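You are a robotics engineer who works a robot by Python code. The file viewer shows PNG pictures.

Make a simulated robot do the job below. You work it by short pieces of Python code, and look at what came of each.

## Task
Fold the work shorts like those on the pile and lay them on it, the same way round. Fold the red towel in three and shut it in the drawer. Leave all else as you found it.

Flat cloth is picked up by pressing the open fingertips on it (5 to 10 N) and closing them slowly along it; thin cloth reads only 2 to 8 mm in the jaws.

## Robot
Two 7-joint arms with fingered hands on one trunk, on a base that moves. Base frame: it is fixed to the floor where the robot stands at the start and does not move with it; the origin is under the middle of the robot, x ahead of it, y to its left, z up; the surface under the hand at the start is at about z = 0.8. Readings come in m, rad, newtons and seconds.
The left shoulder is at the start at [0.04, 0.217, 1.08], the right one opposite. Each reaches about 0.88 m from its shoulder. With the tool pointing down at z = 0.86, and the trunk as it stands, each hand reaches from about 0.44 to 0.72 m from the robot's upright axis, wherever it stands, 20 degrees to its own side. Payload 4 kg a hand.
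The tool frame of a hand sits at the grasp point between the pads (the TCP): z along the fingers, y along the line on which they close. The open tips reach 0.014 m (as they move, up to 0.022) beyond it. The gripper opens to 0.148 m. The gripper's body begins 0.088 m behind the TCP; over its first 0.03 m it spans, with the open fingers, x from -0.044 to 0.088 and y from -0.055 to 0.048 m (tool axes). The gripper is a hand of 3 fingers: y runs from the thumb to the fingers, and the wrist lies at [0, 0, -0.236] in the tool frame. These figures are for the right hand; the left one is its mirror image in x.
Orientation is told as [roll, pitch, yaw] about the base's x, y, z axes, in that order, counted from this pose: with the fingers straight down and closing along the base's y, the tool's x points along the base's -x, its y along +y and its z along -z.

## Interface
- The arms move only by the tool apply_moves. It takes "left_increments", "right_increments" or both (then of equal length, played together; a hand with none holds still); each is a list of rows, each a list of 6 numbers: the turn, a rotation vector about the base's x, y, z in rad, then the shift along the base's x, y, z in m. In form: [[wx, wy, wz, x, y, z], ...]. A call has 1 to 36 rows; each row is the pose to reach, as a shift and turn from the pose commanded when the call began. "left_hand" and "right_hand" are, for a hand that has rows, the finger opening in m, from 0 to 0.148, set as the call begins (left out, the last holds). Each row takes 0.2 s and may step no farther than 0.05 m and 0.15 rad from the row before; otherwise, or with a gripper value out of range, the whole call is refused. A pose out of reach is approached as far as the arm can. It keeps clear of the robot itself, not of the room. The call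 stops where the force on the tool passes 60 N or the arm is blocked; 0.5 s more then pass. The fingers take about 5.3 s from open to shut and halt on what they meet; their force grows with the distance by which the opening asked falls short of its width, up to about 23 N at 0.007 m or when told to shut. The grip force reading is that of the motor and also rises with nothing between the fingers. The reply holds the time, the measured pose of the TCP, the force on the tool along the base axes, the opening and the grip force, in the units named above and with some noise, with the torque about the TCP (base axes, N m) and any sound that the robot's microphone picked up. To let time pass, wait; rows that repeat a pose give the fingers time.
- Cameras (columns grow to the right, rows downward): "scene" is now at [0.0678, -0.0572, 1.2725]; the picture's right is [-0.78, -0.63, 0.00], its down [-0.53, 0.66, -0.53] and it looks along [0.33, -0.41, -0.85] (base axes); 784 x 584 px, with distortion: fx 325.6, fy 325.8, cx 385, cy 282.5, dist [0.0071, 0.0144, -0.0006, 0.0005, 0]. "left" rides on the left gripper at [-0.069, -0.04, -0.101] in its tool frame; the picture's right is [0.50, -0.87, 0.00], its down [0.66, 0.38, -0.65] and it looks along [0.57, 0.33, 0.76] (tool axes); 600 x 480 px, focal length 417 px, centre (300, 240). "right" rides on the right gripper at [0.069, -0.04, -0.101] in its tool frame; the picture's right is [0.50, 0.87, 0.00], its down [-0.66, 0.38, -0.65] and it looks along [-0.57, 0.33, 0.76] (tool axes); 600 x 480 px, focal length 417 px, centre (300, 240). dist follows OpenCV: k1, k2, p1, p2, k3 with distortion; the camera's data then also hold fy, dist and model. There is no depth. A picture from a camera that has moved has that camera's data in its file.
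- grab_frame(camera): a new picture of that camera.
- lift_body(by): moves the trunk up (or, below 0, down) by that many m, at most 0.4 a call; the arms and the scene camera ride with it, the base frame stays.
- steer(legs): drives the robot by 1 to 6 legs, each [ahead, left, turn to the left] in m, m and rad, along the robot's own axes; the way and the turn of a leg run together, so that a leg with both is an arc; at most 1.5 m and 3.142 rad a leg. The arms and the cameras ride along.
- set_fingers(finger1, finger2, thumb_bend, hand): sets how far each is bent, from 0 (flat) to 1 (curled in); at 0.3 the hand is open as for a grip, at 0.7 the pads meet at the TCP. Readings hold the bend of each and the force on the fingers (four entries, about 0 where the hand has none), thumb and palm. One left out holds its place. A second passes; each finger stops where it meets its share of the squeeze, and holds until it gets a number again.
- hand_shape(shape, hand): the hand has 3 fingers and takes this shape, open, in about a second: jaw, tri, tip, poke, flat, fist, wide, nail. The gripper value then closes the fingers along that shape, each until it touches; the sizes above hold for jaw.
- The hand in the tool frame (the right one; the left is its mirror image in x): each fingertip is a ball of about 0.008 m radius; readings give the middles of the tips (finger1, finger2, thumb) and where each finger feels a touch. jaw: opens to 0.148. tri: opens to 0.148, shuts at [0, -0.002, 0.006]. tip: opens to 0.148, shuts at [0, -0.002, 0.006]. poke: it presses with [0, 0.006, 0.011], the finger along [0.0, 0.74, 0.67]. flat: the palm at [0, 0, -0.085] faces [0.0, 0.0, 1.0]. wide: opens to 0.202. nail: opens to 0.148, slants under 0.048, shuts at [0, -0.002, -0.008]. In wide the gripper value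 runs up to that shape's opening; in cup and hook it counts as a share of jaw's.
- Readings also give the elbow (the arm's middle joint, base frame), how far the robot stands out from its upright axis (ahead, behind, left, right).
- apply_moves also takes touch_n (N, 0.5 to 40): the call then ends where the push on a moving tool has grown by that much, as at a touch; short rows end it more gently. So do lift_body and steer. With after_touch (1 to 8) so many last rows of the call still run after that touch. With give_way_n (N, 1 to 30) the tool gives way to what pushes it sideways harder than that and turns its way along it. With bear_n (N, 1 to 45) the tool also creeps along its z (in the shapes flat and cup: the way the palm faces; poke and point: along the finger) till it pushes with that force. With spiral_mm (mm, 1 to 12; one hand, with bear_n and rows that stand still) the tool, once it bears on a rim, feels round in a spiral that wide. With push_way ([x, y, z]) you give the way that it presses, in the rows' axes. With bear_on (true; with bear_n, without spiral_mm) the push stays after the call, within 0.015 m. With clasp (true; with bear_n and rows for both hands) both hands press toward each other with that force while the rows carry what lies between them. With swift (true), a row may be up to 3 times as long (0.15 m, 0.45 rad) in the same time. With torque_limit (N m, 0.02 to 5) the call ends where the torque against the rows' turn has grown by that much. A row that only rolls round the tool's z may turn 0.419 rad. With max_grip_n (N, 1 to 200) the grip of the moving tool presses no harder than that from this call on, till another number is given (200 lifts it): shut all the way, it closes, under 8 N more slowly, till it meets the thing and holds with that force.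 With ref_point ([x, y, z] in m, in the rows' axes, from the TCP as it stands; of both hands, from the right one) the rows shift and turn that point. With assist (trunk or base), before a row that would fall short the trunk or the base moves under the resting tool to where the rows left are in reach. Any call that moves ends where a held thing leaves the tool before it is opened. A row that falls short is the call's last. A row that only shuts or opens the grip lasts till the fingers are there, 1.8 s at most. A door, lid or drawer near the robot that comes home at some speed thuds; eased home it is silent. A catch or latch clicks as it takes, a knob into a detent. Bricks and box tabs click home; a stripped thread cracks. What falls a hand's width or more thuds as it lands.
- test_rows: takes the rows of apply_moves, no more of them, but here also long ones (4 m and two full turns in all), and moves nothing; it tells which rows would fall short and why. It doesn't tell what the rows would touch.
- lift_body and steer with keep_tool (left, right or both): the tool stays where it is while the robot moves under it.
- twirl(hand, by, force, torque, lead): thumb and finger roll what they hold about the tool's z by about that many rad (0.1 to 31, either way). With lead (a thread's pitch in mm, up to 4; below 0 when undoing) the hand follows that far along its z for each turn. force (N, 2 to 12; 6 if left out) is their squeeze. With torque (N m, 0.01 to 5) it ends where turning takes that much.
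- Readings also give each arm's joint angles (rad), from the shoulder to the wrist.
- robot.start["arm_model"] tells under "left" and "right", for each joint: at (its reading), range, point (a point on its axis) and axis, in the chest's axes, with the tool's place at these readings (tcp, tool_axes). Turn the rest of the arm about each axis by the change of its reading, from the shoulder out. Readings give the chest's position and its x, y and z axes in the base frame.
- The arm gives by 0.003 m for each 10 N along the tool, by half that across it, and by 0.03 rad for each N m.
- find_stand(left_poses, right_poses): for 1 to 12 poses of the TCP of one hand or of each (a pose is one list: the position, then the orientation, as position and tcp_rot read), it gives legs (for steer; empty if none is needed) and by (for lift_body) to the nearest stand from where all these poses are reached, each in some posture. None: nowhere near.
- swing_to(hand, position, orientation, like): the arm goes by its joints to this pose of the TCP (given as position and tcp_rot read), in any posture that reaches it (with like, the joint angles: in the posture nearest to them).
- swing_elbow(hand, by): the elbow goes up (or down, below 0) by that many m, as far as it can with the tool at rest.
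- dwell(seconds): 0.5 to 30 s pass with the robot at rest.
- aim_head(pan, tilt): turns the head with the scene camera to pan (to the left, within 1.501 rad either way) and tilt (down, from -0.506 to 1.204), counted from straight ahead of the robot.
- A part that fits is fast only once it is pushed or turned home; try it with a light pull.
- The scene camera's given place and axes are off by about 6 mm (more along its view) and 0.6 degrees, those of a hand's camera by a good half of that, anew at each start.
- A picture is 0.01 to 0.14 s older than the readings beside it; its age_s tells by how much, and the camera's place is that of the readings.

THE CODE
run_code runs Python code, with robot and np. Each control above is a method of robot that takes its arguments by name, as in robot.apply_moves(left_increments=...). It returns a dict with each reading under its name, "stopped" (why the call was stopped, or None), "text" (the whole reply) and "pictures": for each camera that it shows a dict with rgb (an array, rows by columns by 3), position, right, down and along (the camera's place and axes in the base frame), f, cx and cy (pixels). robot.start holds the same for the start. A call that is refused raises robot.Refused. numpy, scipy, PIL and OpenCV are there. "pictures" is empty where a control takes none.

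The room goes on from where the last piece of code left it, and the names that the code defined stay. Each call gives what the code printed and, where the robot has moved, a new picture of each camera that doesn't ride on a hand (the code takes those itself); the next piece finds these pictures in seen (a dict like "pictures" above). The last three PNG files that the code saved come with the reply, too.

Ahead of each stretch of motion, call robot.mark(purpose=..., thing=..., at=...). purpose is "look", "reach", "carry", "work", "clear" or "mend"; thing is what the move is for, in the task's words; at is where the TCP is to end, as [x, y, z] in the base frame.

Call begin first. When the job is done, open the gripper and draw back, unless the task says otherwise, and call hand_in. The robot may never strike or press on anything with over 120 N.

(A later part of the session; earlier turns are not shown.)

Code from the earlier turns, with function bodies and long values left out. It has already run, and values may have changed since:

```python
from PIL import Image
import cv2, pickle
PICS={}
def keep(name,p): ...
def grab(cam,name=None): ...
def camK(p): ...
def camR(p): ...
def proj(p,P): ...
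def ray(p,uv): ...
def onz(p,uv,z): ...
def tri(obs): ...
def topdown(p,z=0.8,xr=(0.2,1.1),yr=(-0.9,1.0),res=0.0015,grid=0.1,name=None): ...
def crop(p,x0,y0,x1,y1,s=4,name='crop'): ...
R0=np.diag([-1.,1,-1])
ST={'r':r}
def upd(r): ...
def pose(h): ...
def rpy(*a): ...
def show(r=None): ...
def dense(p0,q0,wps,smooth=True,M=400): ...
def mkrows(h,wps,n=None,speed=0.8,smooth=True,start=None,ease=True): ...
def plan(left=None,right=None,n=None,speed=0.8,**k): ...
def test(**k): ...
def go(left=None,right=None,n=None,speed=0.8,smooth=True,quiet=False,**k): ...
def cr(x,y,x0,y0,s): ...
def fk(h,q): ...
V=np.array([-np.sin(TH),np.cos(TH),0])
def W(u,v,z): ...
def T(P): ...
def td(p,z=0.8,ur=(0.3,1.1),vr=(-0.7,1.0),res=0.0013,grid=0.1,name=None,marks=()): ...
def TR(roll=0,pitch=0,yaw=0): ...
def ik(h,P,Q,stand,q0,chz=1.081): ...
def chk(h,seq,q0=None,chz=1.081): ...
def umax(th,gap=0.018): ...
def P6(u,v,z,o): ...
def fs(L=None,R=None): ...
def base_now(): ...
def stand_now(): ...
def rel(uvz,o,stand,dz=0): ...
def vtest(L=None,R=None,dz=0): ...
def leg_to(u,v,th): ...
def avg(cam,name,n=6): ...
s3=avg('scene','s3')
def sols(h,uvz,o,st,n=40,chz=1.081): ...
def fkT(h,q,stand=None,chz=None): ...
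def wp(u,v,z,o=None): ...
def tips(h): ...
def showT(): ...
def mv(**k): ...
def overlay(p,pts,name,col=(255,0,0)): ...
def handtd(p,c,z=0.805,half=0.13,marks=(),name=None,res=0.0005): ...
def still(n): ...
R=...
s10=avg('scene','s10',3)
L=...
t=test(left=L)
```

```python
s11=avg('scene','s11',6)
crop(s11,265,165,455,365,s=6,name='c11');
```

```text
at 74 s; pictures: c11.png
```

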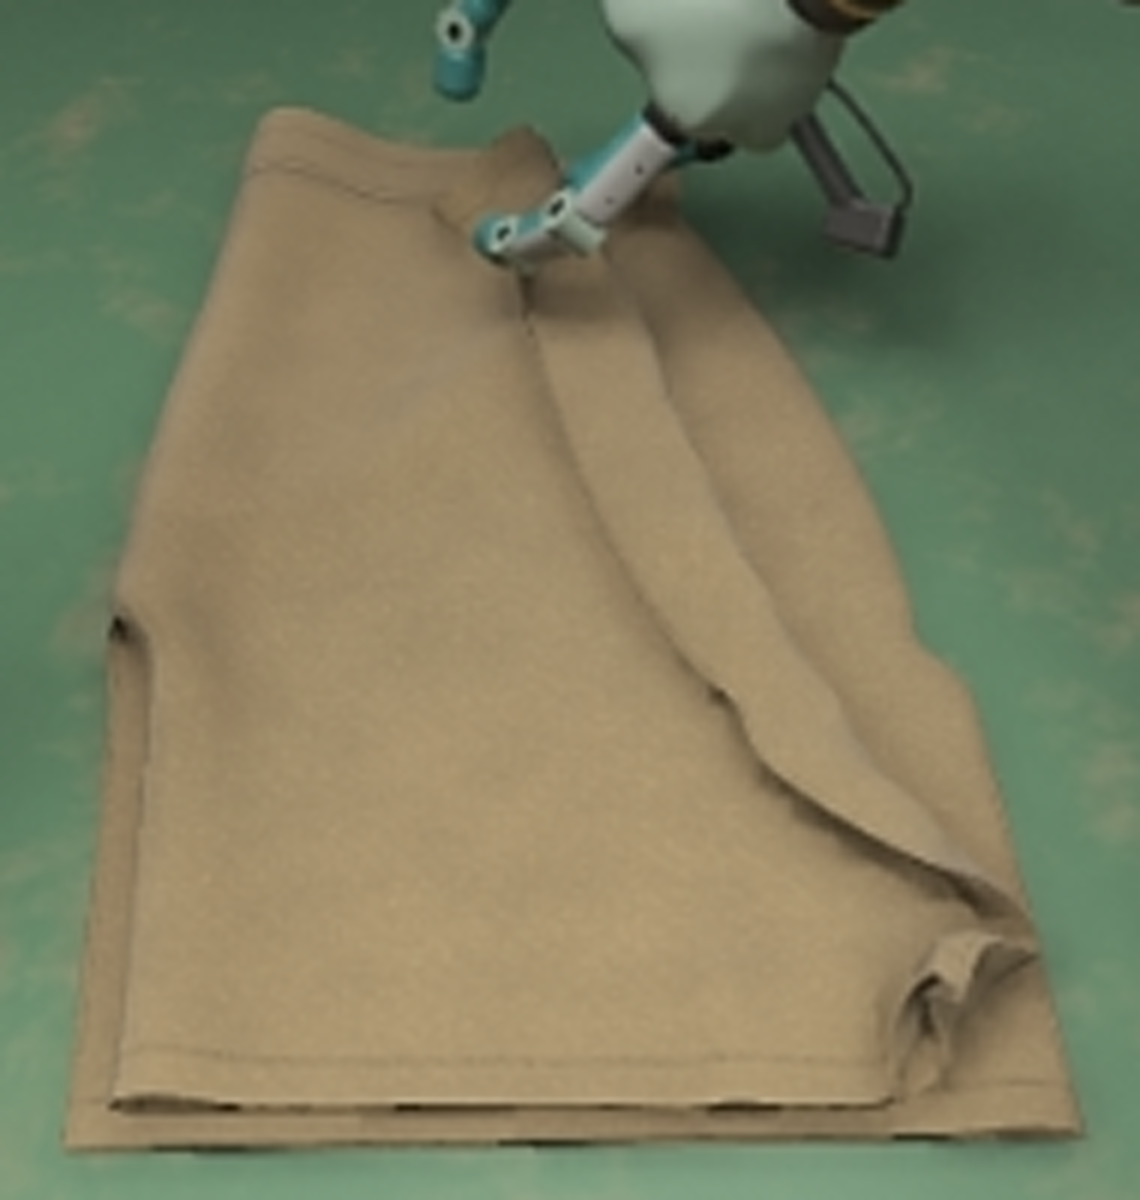

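```python
def tipwp(h,i,u,v,z,o,loc=None):
    Q=TR(*o);loc=np.array(ST['r'][h+'_fingertips'][i]) if loc is None else np.array(loc)
    return (W(u,v,z)-Q.apply(R0@loc),Q)
robot.mark(purpose='work',thing='work shorts, smooth the curled seam edge',at=list(W(0.865,0.02,0.84)))
Ra=[tipwp('right',0,0.812,0.14,0.875,(30,-24,15)),tipwp('right',0,0.828,0.175,0.85,(10,-30,5)),tipwp('right',0,0.833,0.172,0.822,(3,-31,0))]
Rb=[tipwp('right',0,0.833,0.14,0.8195,(0,-31,0)),tipwp('right',0,0.833,0.04,0.8195,(0,-27,0)),tipwp('right',0,0.80,0.03,0.865,(0,-20,5))]
t=test(right=Ra+Rb)
if 'every row is in reach' in t:
    r=mv(right=Ra,speed=0.7)
    grab('right','r12')
    r=mv(right=Rb,speed=0.45)
    s12=avg('scene','s12',4);crop(s12,265,165,455,365,s=5,name='c12')
    grab('right','r13');
```

```text
every row is in reach
right fingertips at the last pose, as now bent (base frame): [[0.799, -0.045, 0.865], [0.861, -0.045, 0.887], [0.83, -0.102, 0.878]]
t 76.8 stopped None stand [ 0.079  0.048 19.28 ] chest z 1.081
  left [0.5202 0.3601 0.9303] rpy [-0.1 -0.1 15.1] F [0.0, -0.2, -0.1] w 0.0608 g 0.1 ff [0.0, 0.0, 0.0, 0.1, 0.0, 0.1] 
     tips [[0.547, 0.388, 0.924], [0.484, 0.37, 0.924], [0.531, 0.324, 0.924]] q [1.82, 0.543, -1.682, 1.627, -1.977, 1.916, -1.187] el [0.29 0.52 1.16]
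  right [0.8588 0.1527 0.8437] rpy [  2.7 -31.2   0.3] F [0.9, -0.8, -0.1] w 0.0599 g 0.1 ff [0.1, 0.1, 0.0, 0.0, 0.0, 0.0] 
     tips [[0.833, 0.172, 0.822], [0.889, 0.172, 0.857], [0.863, 0.114, 0.838]] q [1.545, 0.195, -1.658, 0.787, -2.342, 1.34, 2.217] el [ 0.54 -0.06  1.07]
   ["right joints allow a turn about the tool's z of: [1.047, -5.236]"]
t 79.2 stopped None stand [ 0.079  0.048 19.28 ] chest z 1.081
  left [0.5204 0.3599 0.9302] rpy [-0.1 -0.1 15.1] F [0.1, -0.2, 0.0] w 0.0608 g 0.0 ff [0.1, 0.1, 0.0, 0.1, 0.0, 0.0] 
     tips [[0.547, 0.387, 0.924], [0.484, 0.37, 0.924], [0.531, 0.323, 0.924]] q [1.82, 0.543, -1.682, 1.627, -1.977, 1.916, -1.187] el [0.29 0.52 1.16]
  right [0.8306 0.0133 0.8816] rpy [ -0.  -20.    4.9] F [0.6, -0.2, -0.8] w 0.0599 g 0.0 ff [0.0, 0.1, 0.0, 0.0, 0.0, 0.1] 
     tips [[0.8, 0.03, 0.864], [0.861, 0.035, 0.887], [0.836, -0.025, 0.877]] q [1.672, 0.529, -1.703, 1.091, -2.199, 1.574, 1.95] el [ 0.55 -0.19  1.11]
   ["right joints allow a turn about the tool's z of: [1.396, -5.061]"]
at 79 s; pictures: scene, r12.png, c12.png, r13.png
```

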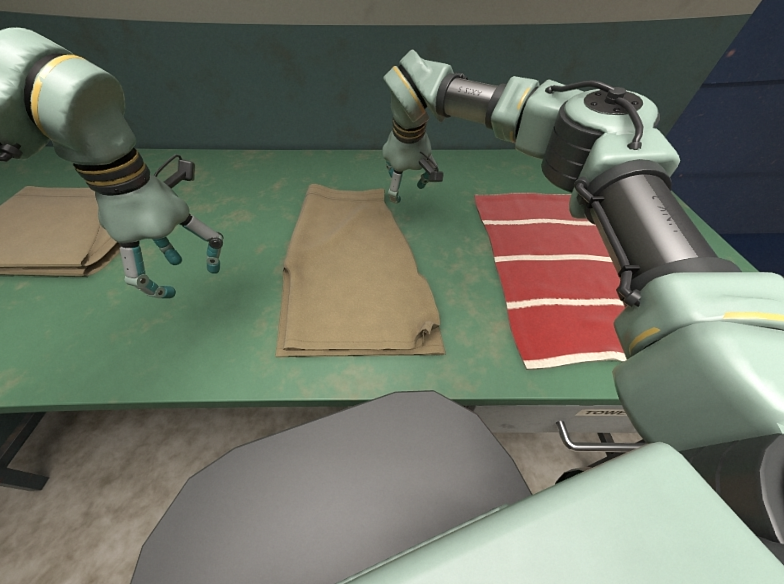

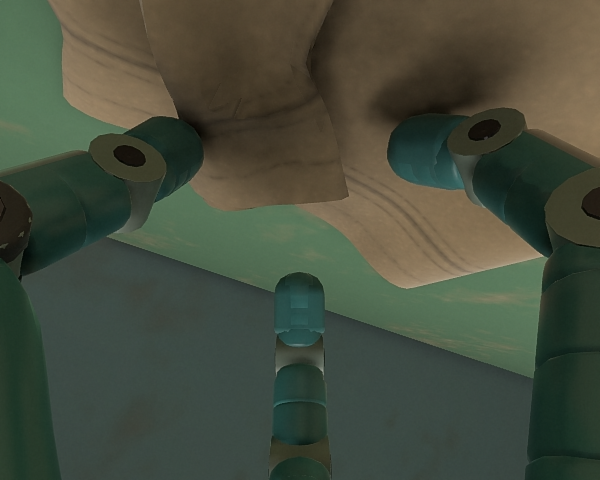

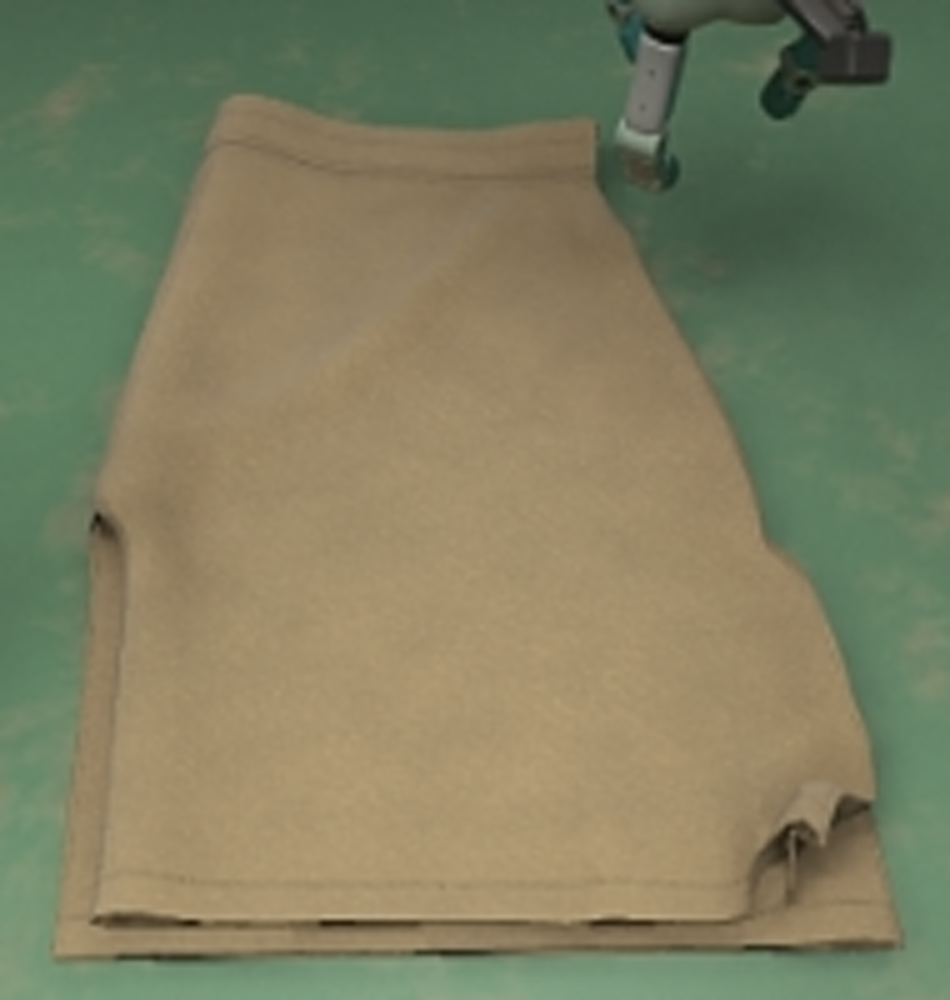

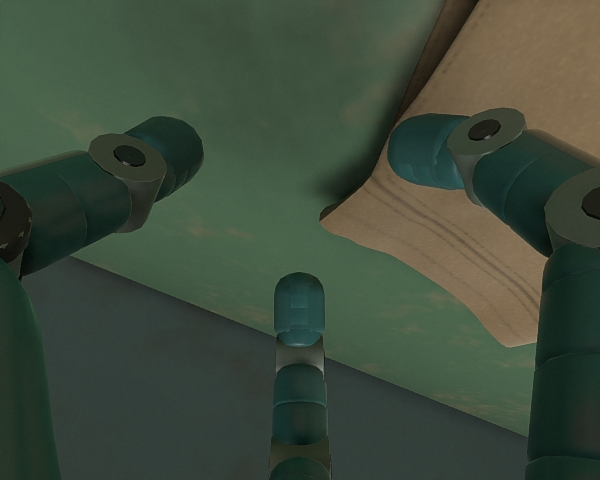

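```python
robot.mark(purpose='mend',thing='work shorts, crumpled hem corner',at=list(W(0.50,-0.02,0.83)))
Ra=[wp(0.66,-0.02,0.90,(0,-10,0)),wp(0.50,-0.025,0.875,(0,0,0))]
t=test(right=Ra)
if 'every row is in reach' in t:
    r=mv(right=Ra)
    p=avg('right','r14',3);keep('r14',p)
```

```text
every row is in reach
right fingertips at the last pose, as now bent (base frame): [[0.464, -0.049, 0.87], [0.529, -0.055, 0.87], [0.492, -0.109, 0.869]]
t 81.6 stopped None stand [ 0.079  0.048 19.28 ] chest z 1.0802
  left [0.5203 0.3597 0.9304] rpy [-0.1 -0.1 15.1] F [-0.1, -0.1, 0.0] w 0.0608 g 0.0 ff [0.0, 0.0, 0.0, 0.1, 0.0, 0.1] 
     tips [[0.547, 0.387, 0.924], [0.484, 0.369, 0.924], [0.531, 0.323, 0.924]] q [1.822, 0.541, -1.682, 1.623, -1.977, 1.918, -1.19] el [0.29 0.52 1.16]
  right [ 0.4995 -0.0261  0.8754] rpy [ 0.3 -0.2  0.1] F [0.6, -0.4, -0.3] w 0.0599 g 0.1 ff [0.0, 0.0, 0.0, 0.0, 0.1, 0.0] 
     tips [[0.467, -0.007, 0.869], [0.532, -0.007, 0.87], [0.5, -0.065, 0.87]] q [1.696, 0.876, -1.607, 2.281, -2.086, 1.895, 2.7] el [ 0.51 -0.31  1.11]
   ["right joints allow a turn about the tool's z of: [0.873, -5.76]"]
at 82 s; pictures: scene, r14.png
```

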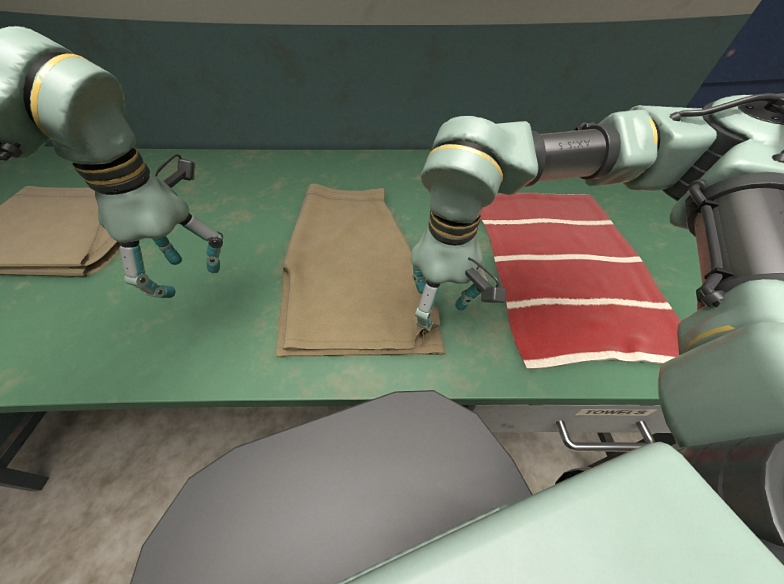

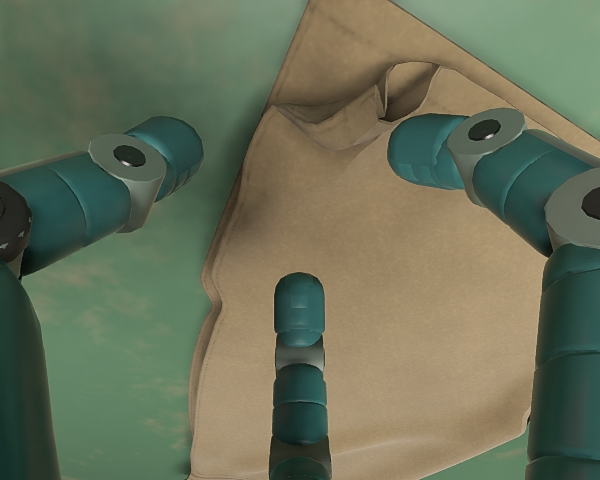

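```python
p=avg('right','r14',6)
im=cv2.resize(p['rgb'][20:220,230:490],None,fx=5,fy=5,interpolation=cv2.INTER_CUBIC)[::-1,::-1]
im=np.clip((im.astype(float)-40)*1.7,0,255).astype(np.uint8)
Image.fromarray(im).save('c14.png')
handtd(p,(0.5,-0.01),z=0.815,half=0.09,res=0.00025,name='h14');
crop(s12,400,305,455,360,s=16,name='c12b');
```

```text
at 82 s; pictures: c14.png, h14.png, c12b.png
```

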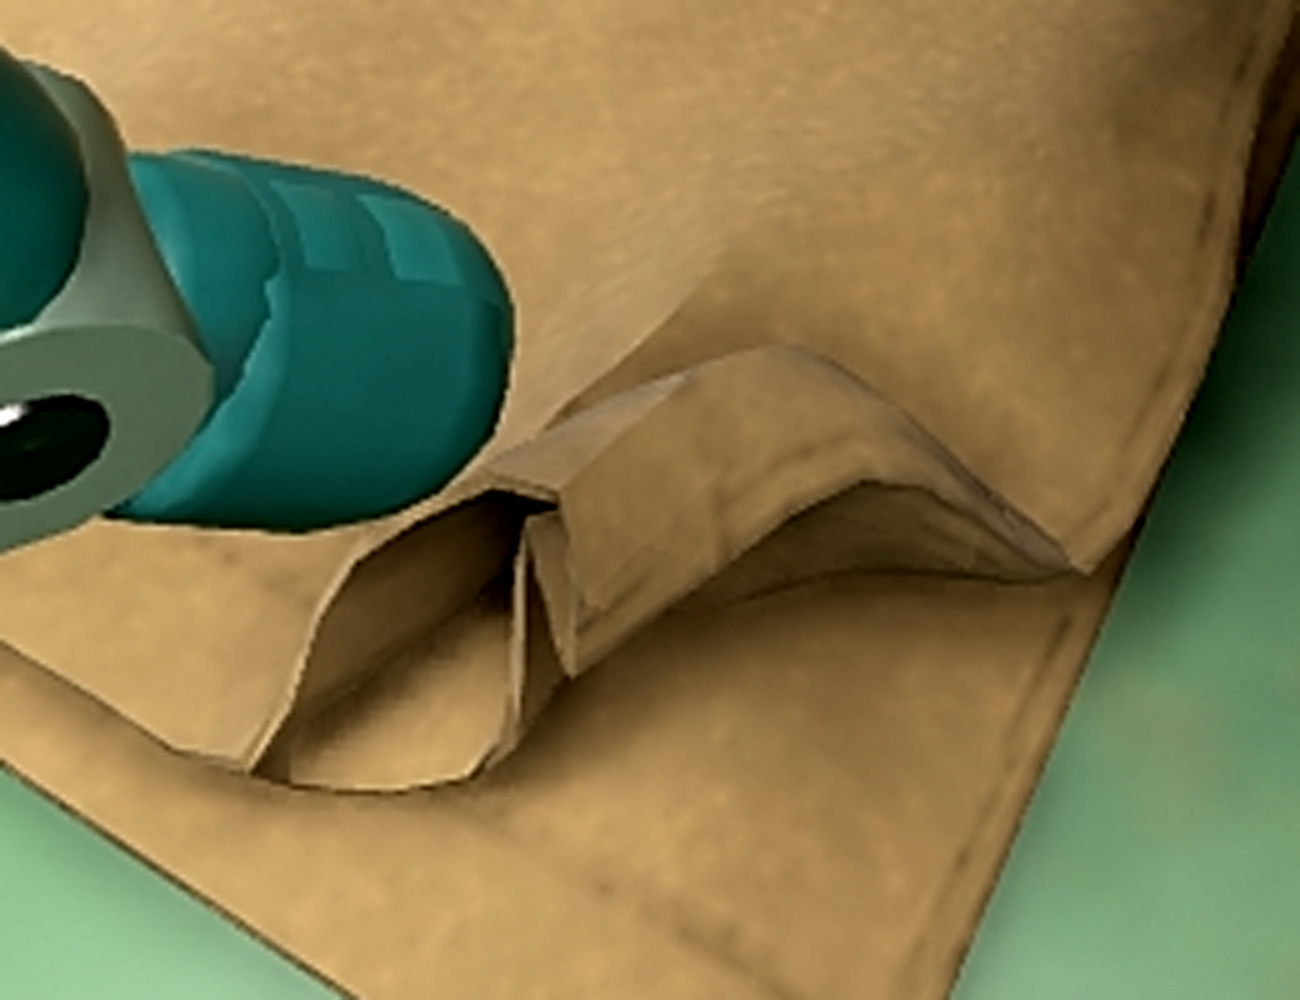

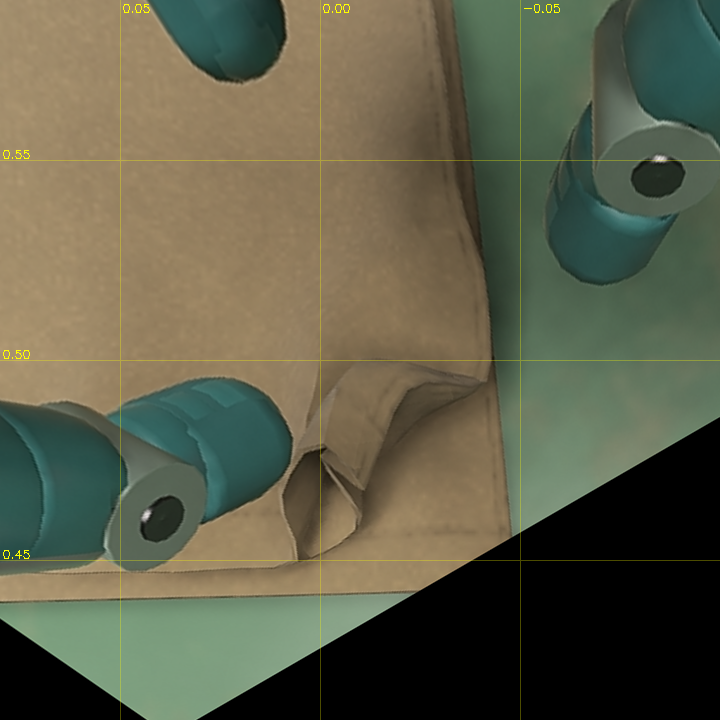

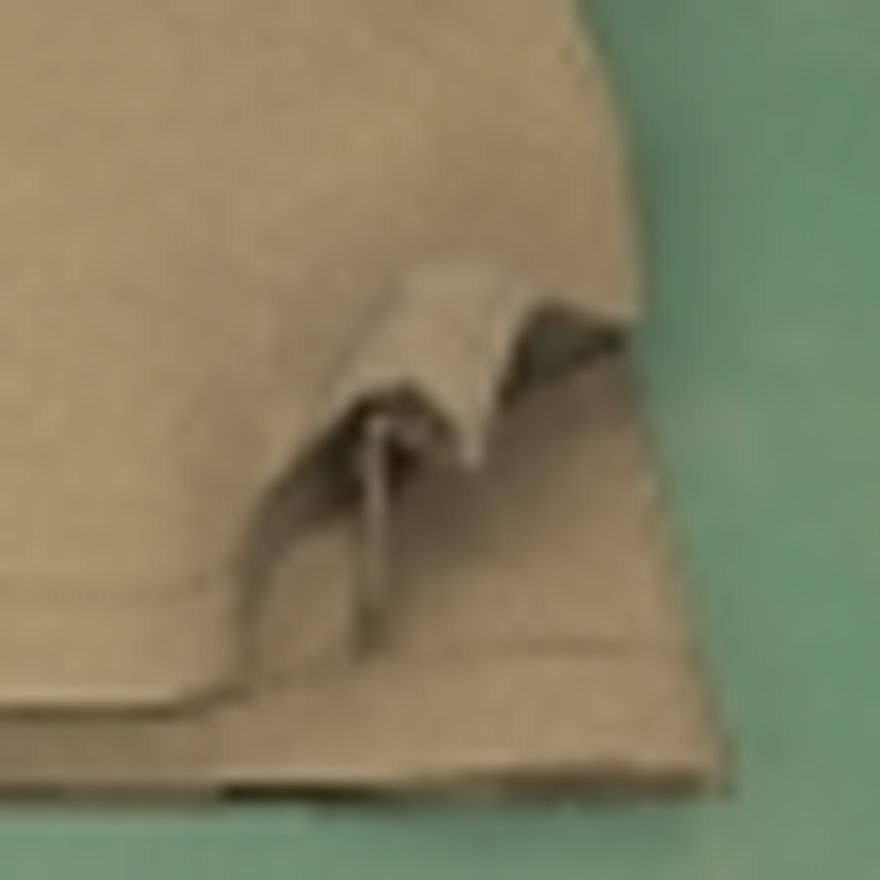

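```python
o=(-8,-12,0)
Ra=[tipwp('right',0,0.505,0.016,0.85,(-5,-8,0)),tipwp('right',0,0.512,0.018,0.8225,o),tipwp('right',0,0.485,-0.008,0.821,o),tipwp('right',0,0.447,-0.048,0.8205,o),tipwp('right',0,0.44,-0.058,0.845,o),tipwp('right',0,0.48,-0.045,0.87,(-3,-5,0))]
t=test(right=Ra)
if 'every row is in reach' in t:
    r=mv(right=Ra,speed=0.35)
    p=avg('right','r15',3);keep('r15',p)
    s15=avg('scene','s15',3);crop(s15,265,165,495,365,s=5,name='c15')
```

```text
right hand would fall short: row 5 (row 5: joint 4 at its end (1 is at the shoulder); short by 0.009 m and 0.0 rad; another posture of the arm reaches the last pose; with assist the robot looks for a place from which the rows are in reach)
right fingertips at the last pose, as now bent (base frame): [[0.474, -0.088, 0.87], [0.539, -0.094, 0.876], [0.501, -0.148, 0.876]]
at 82 s; pictures: scene
```

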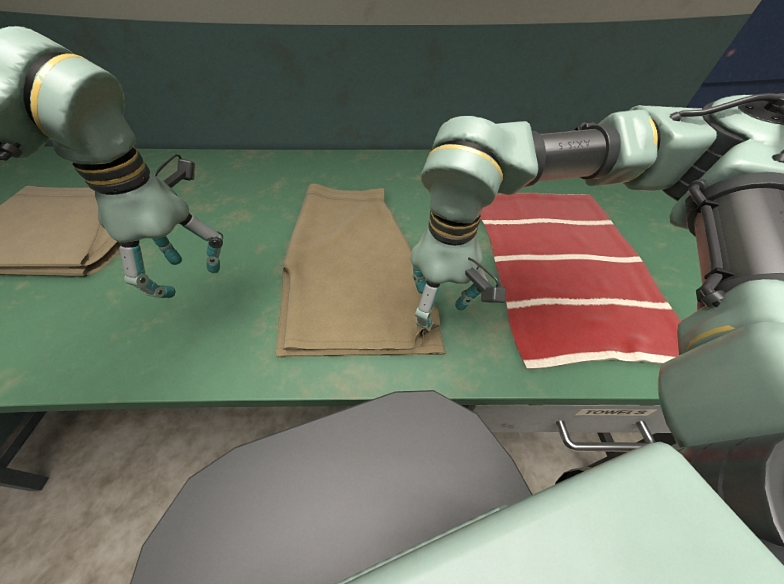

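```python
o=(-10,-4,0)
Ra=[tipwp('right',0,0.505,0.016,0.85,(-6,-4,0)),tipwp('right',0,0.512,0.018,0.8225,(-10,-6,0)),tipwp('right',0,0.485,-0.008,0.821,o),tipwp('right',0,0.449,-0.046,0.8205,o),tipwp('right',0,0.447,-0.052,0.845,(-8,-2,0)),tipwp('right',0,0.48,-0.03,0.87,(-2,0,0))]
t=test(right=Ra)
if 'every row is in reach' in t:
    r=mv(right=Ra,speed=0.35)
    p=avg('right','r15',3);keep('r15',p)
    s15=avg('scene','s15',3);crop(s15,265,165,495,365,s=5,name='c15')
```

```text
every row is in reach
right fingertips at the last pose, as now bent (base frame): [[0.476, -0.074, 0.87], [0.54, -0.08, 0.87], [0.503, -0.133, 0.872]]
t 84.8 stopped None stand [ 0.079  0.048 19.28 ] chest z 1.076
  left [0.5204 0.3597 0.9302] rpy [-0.1 -0.1 15.1] F [-0.3, -0.4, 0.5] w 0.0608 g 0.0 ff [0.0, 0.1, 0.0, 0.0, 0.0, 0.0] 
     tips [[0.547, 0.387, 0.924], [0.484, 0.369, 0.924], [0.531, 0.323, 0.924]] q [1.829, 0.539, -1.682, 1.62, -1.974, 1.925, -1.196] el [0.29 0.52 1.16]
  right [ 0.5132 -0.0483  0.8763] rpy [-2.1  0.3 -0.1] F [0.0, 0.1, 0.1] w 0.0599 g 0.0 ff [0.0, 0.0, 0.0, 0.1, 0.1, 0.0] 
     tips [[0.48, -0.029, 0.87], [0.546, -0.03, 0.87], [0.513, -0.087, 0.872]] q [1.751, 0.915, -1.663, 2.241, -2.07, 1.922, 2.604] el [ 0.5  -0.32  1.12]
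   ["right joints allow a turn about the tool's z of: [1.047, -5.76]"]
at 85 s; pictures: scene, r15.png, c15.png
```

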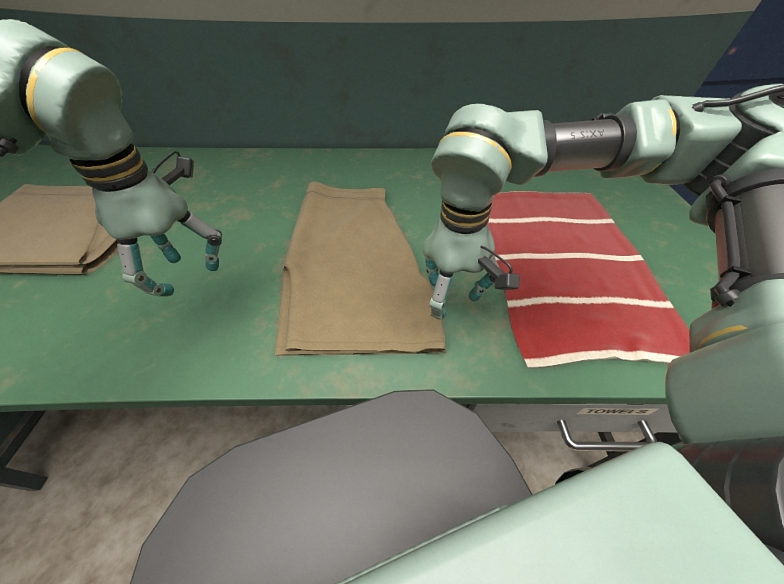

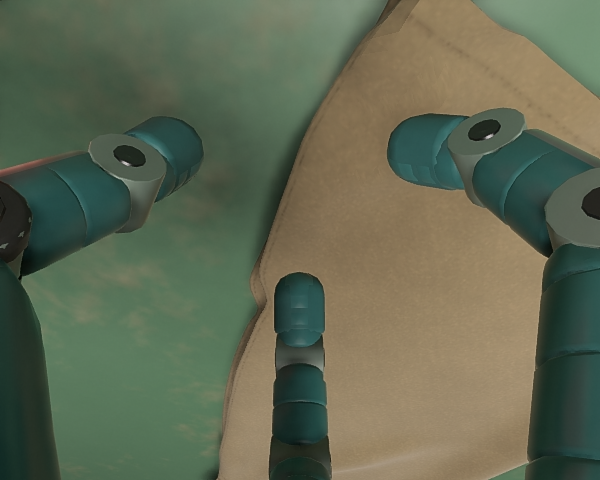

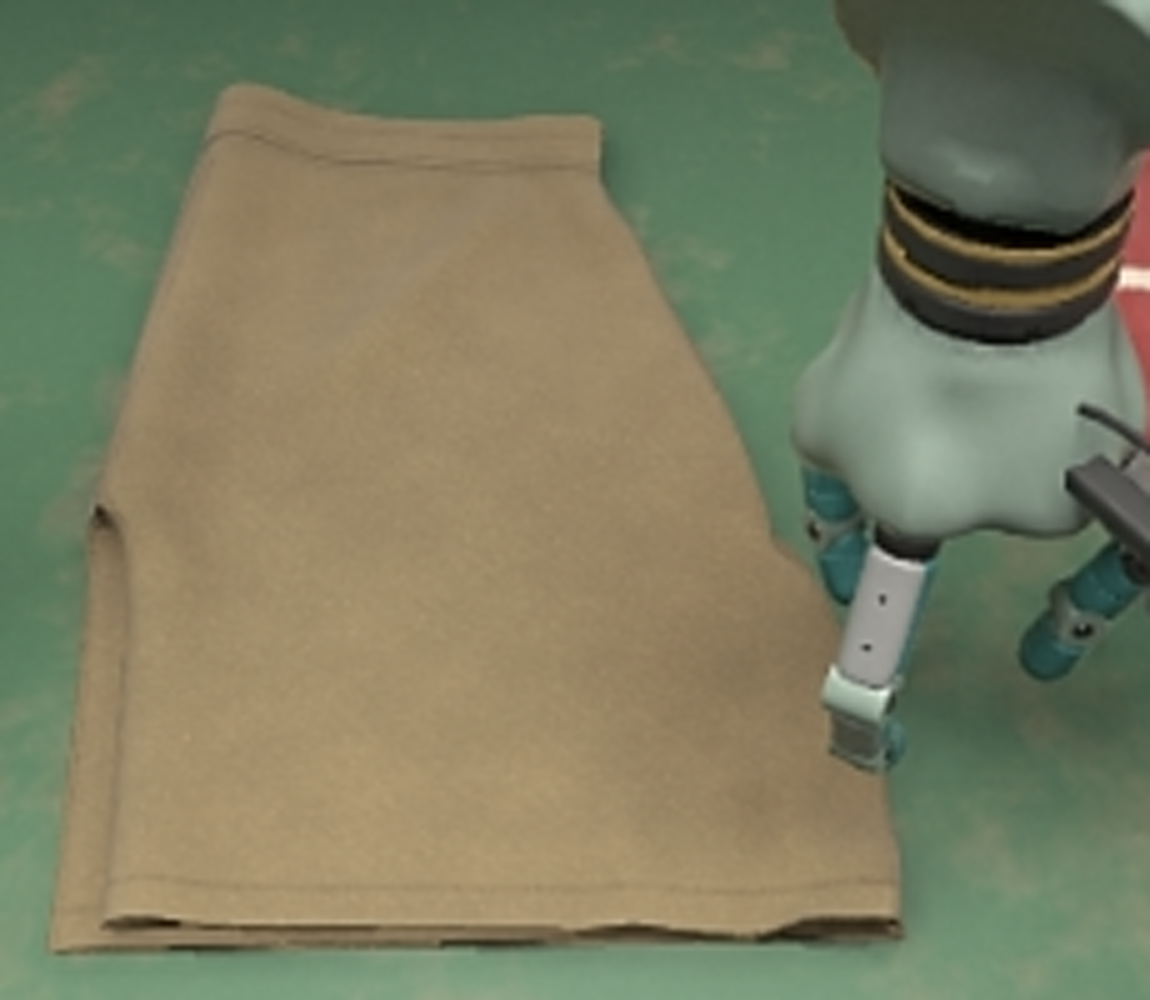

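```python
s15=avg('scene','s15',6)
a=td(s15,0.808,vr=(-0.1,0.35),ur=(0.40,1.0),res=0.0007,grid=0.05)
b=td(s3,0.822,vr=(0.55,1.0),ur=(0.40,1.0),res=0.0007,grid=0.05)
Image.fromarray(np.hstack([b,a])).save('td15.png')
crop(PICS['s9'],0,170,160,290,s=8,name='pile3') if False else crop(PICS['s6'],0,170,160,290,s=8,name='pile3')
im=cv2.resize(PICS['r9']['rgb'][130:230,430:600],None,fx=7,fy=7,interpolation=cv2.INTER_CUBIC)[::-1,::-1];Image.fromarray(im).save('pileside.png')
```

```text
at 85 s; pictures: td15.png, pile3.png, pileside.png
```

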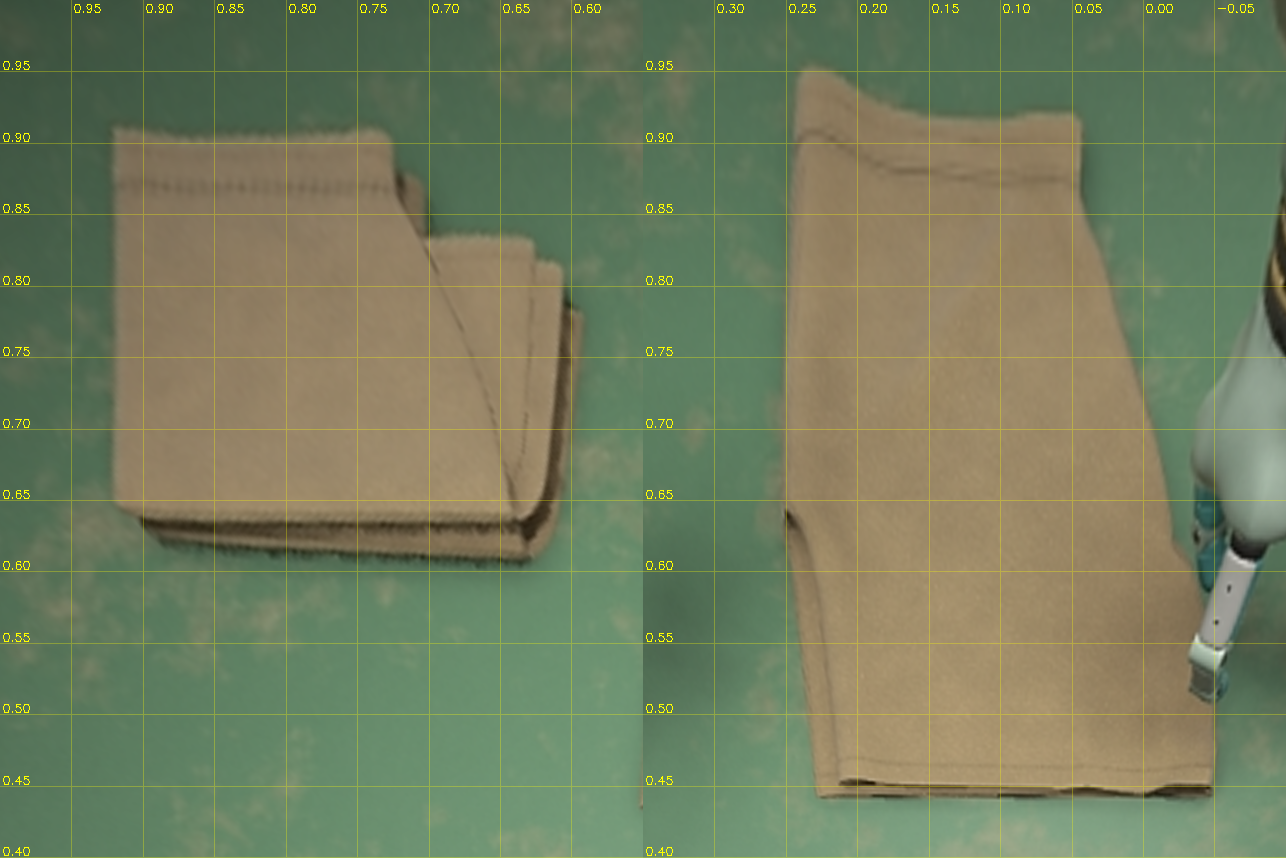

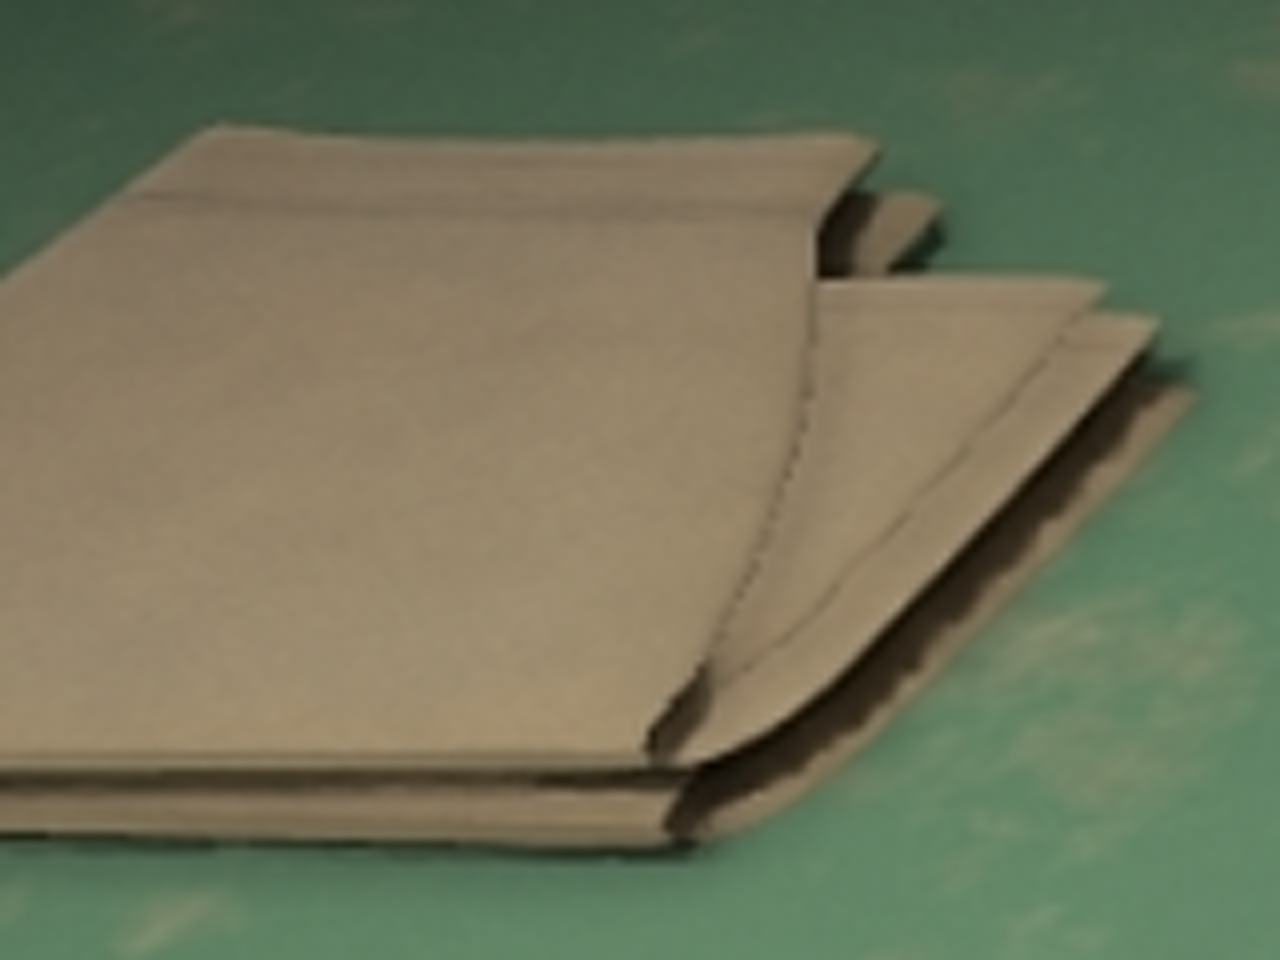

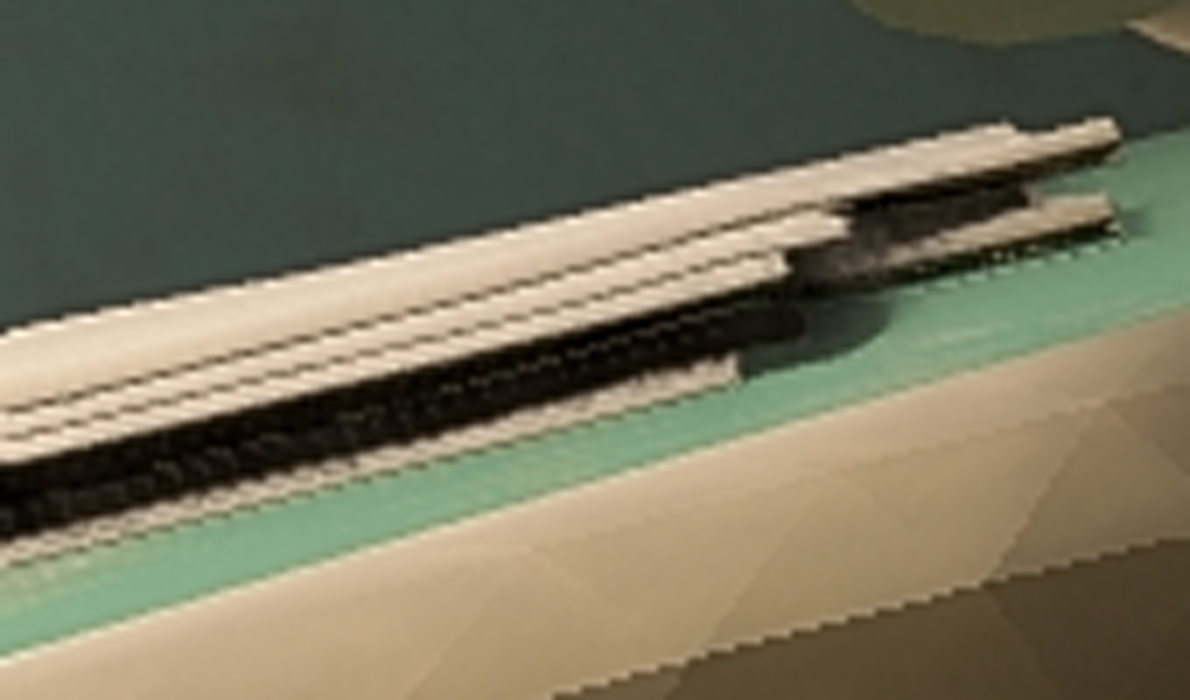

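```python
robot.mark(purpose='reach',thing='work shorts, both ends of the cross-fold line',at=list(W(0.655,0.253,0.818)))
L=[wp(0.62,0.29,0.89,(0,0,48)),wp(0.655,0.253,0.852,(0,0,60))]
R=[wp(0.62,-0.028,0.872,(0,0,0)),wp(0.655,-0.019,0.852,(0,0,0))]
t=test(left=L+[wp(0.655,0.253,0.818,(0,0,60))],right=R+[wp(0.655,-0.019,0.818,(0,0,0))])
if 'every row is in reach' in t:
    r=mv(left=L,right=R,left_hand=0.10,right_hand=0.10,n=8)
    pl_=avg('left','l16',2);pr_=avg('right','r16',2)
    a=handtd(pl_,(0.655,0.24),z=0.81,marks=tips('left'));b=handtd(pr_,(0.655,0.0),z=0.81,marks=tips('right'))
    Image.fromarray(np.hstack([a,b])).save('h.png')
```

```text
every row is in reach
left fingertips at the last pose, as now bent (base frame): [[0.679, 0.23, 0.812], [0.641, 0.176, 0.812], [0.706, 0.17, 0.812]]
right fingertips at the last pose, as now bent (base frame): [[0.619, -0.057, 0.812], [0.684, -0.063, 0.812], [0.647, -0.117, 0.813]]
t 87.9 stopped None stand [ 0.079  0.048 19.28 ] chest z 1.076
  left [0.6555 0.2536 0.8526] rpy [-0.1  0.1 60. ] F [-1.0, 0.8, 0.2] w 0.0991 g 0.0 ff [0.0, 0.0, 0.0, 0.0, 0.0, 0.0] 
     tips [[0.655, 0.311, 0.845], [0.605, 0.225, 0.846], [0.706, 0.224, 0.847]] q [1.632, 0.021, -1.663, 0.876, -2.058, 1.864, -0.6] el [0.4  0.37 1.1 ]
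  right [ 0.6548 -0.0192  0.8521] rpy [-0.3 -0.1 -0. ] F [0.3, 0.0, -0.4] w 0.0983 g 0.1 ff [0.0, 0.0, 0.0, 0.0, 0.0, 0.0] 
     tips [[0.605, 0.01, 0.846], [0.704, 0.01, 0.847], [0.655, -0.077, 0.847]] q [1.686, 0.766, -1.707, 1.665, -2.073, 1.826, 2.222] el [ 0.53 -0.27  1.1 ]
   ["left joints allow a turn about the tool's z of: [2.443, -3.84]", "right joints allow a turn about the tool's z of: [1.222, -5.236]"]
at 88 s; pictures: scene, h.png
```

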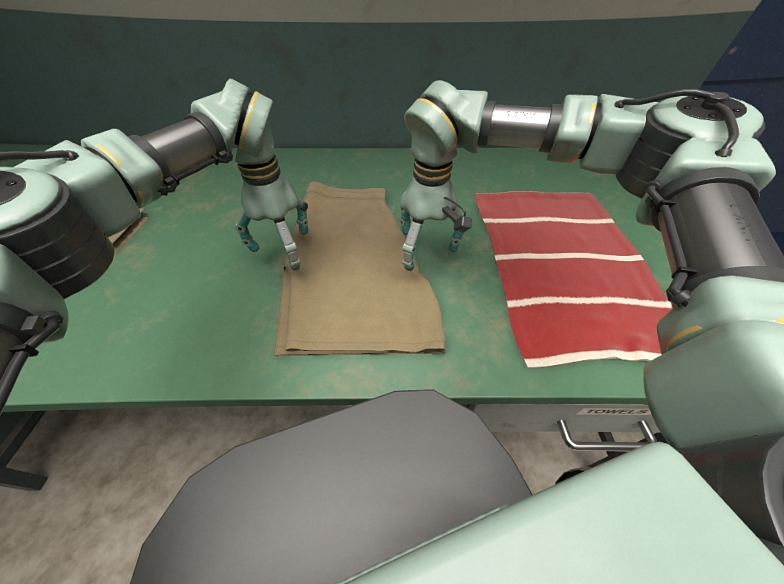

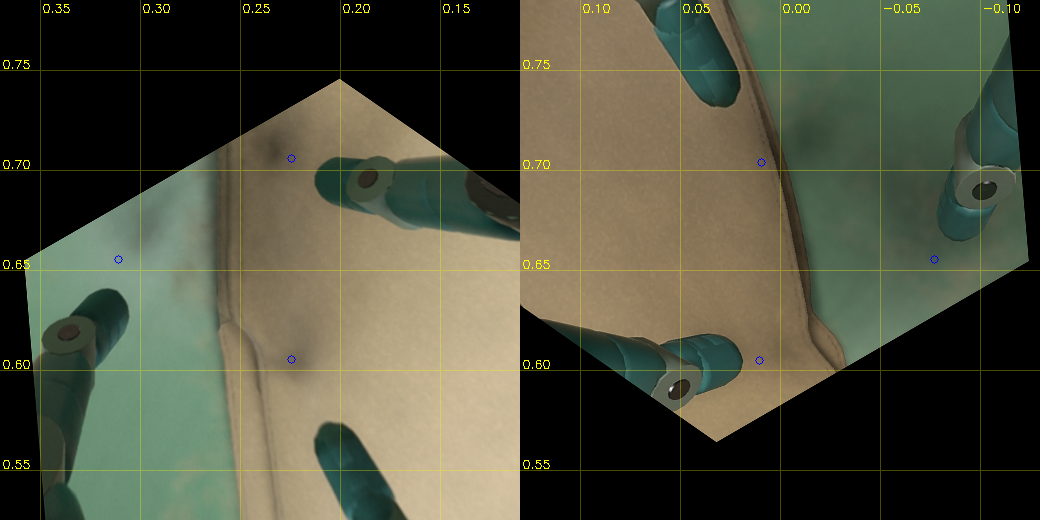

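```python
k=plan(left=[wp(0.655,0.254,0.823,(0,0,60))],right=[wp(0.655,-0.011,0.823,(0,0,0))],n=3)
r=upd(robot.apply_moves(**k))
r=upd(robot.apply_moves(left_increments=still(7),right_increments=still(7),bear_n=8));showT()
def ramp(d,n,m): return [[0,0,0]+list(np.array(d)*min(1,(i+1)/n)) for i in range(m)]
r=upd(robot.apply_moves(left_increments=ramp(-0.019*V,19,26),right_increments=ramp(0.019*V,19,26),bear_n=8,left_hand=0.0,right_hand=0.0));showT()
print(r['left_bend'],r['right_bend'])
grab('left','l17');grab('right','r17');
s17=avg('scene','s17',2);crop(s17,225,165,495,365,s=4,name='c17');
```

```text
t 90.6 stopped None stand [ 0.079  0.048 19.28 ] chest z 1.0761
  left [0.6546 0.2538 0.8174] rpy [-0.6  0.2 60.1] F [0.0, 1.7, 8.4] w 0.0999 g 0.1 ff [0.0, 0.0, 0.0, 0.0, 0.0, 0.0] 
     tips [[0.654, 0.311, 0.81], [0.604, 0.225, 0.811], [0.705, 0.225, 0.811]] q [1.569, 0.021, -1.665, 0.867, -2.065, 1.803, -0.578] el [0.4  0.37 1.07]
  right [ 0.6555 -0.0101  0.8175] rpy [ 0.8 -0.1  0. ] F [0.5, -1.4, 8.6] w 0.0994 g 0.1 ff [0.1, 0.0, 0.1, 0.0, 0.0, 0.0] 
     tips [[0.606, 0.02, 0.812], [0.705, 0.019, 0.813], [0.656, -0.068, 0.811]] q [1.604, 0.752, -1.693, 1.648, -2.093, 1.751, 2.258] el [ 0.53 -0.26  1.08]
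   ["left joints allow a turn about the tool's z of: [2.443, -3.84]", "right joints allow a turn about the tool's z of: [1.222, -5.236]"]
t 96.5 stopped None stand [ 0.079  0.048 19.28 ] chest z 1.076
  left [0.6548 0.2335 0.8149] rpy [-0.6 -0.2 59.9] F [-0.7, -1.4, 7.8] w 0.0678 g 23.1 ff [0.1, 0.0, 0.0, 0.0, 0.1, 0.0] 
     tips [[0.655, 0.21, 0.825], [0.645, 0.227, 0.816], [0.671, 0.225, 0.814]] q [1.564, -0.009, -1.663, 0.876, -2.07, 1.792, -0.536] el [0.4  0.35 1.07]
  right [0.6552 0.0088 0.8142] rpy [ 0.4 -0.1  0. ] F [0.4, 1.6, 1.9] w 0.0113 g 23.0 ff [0.1, 0.0, 0.0, 0.0, 0.1, 0.0] 
     tips [[0.64, 0.017, 0.815], [0.669, 0.015, 0.814], [0.655, 0.027, 0.819]] q [1.595, 0.7, -1.691, 1.621, -2.1, 1.756, 2.283] el [ 0.54 -0.25  1.08]
   ["left joints allow a turn about the tool's z of: [2.443, -3.84]", "right joints allow a turn about the tool's z of: [1.222, -5.236]"]
[0.84, 0.71, 0.62] [0.68, 0.69, 1.0]
at 97 s; pictures: scene, l17.png, r17.png, c17.png
```

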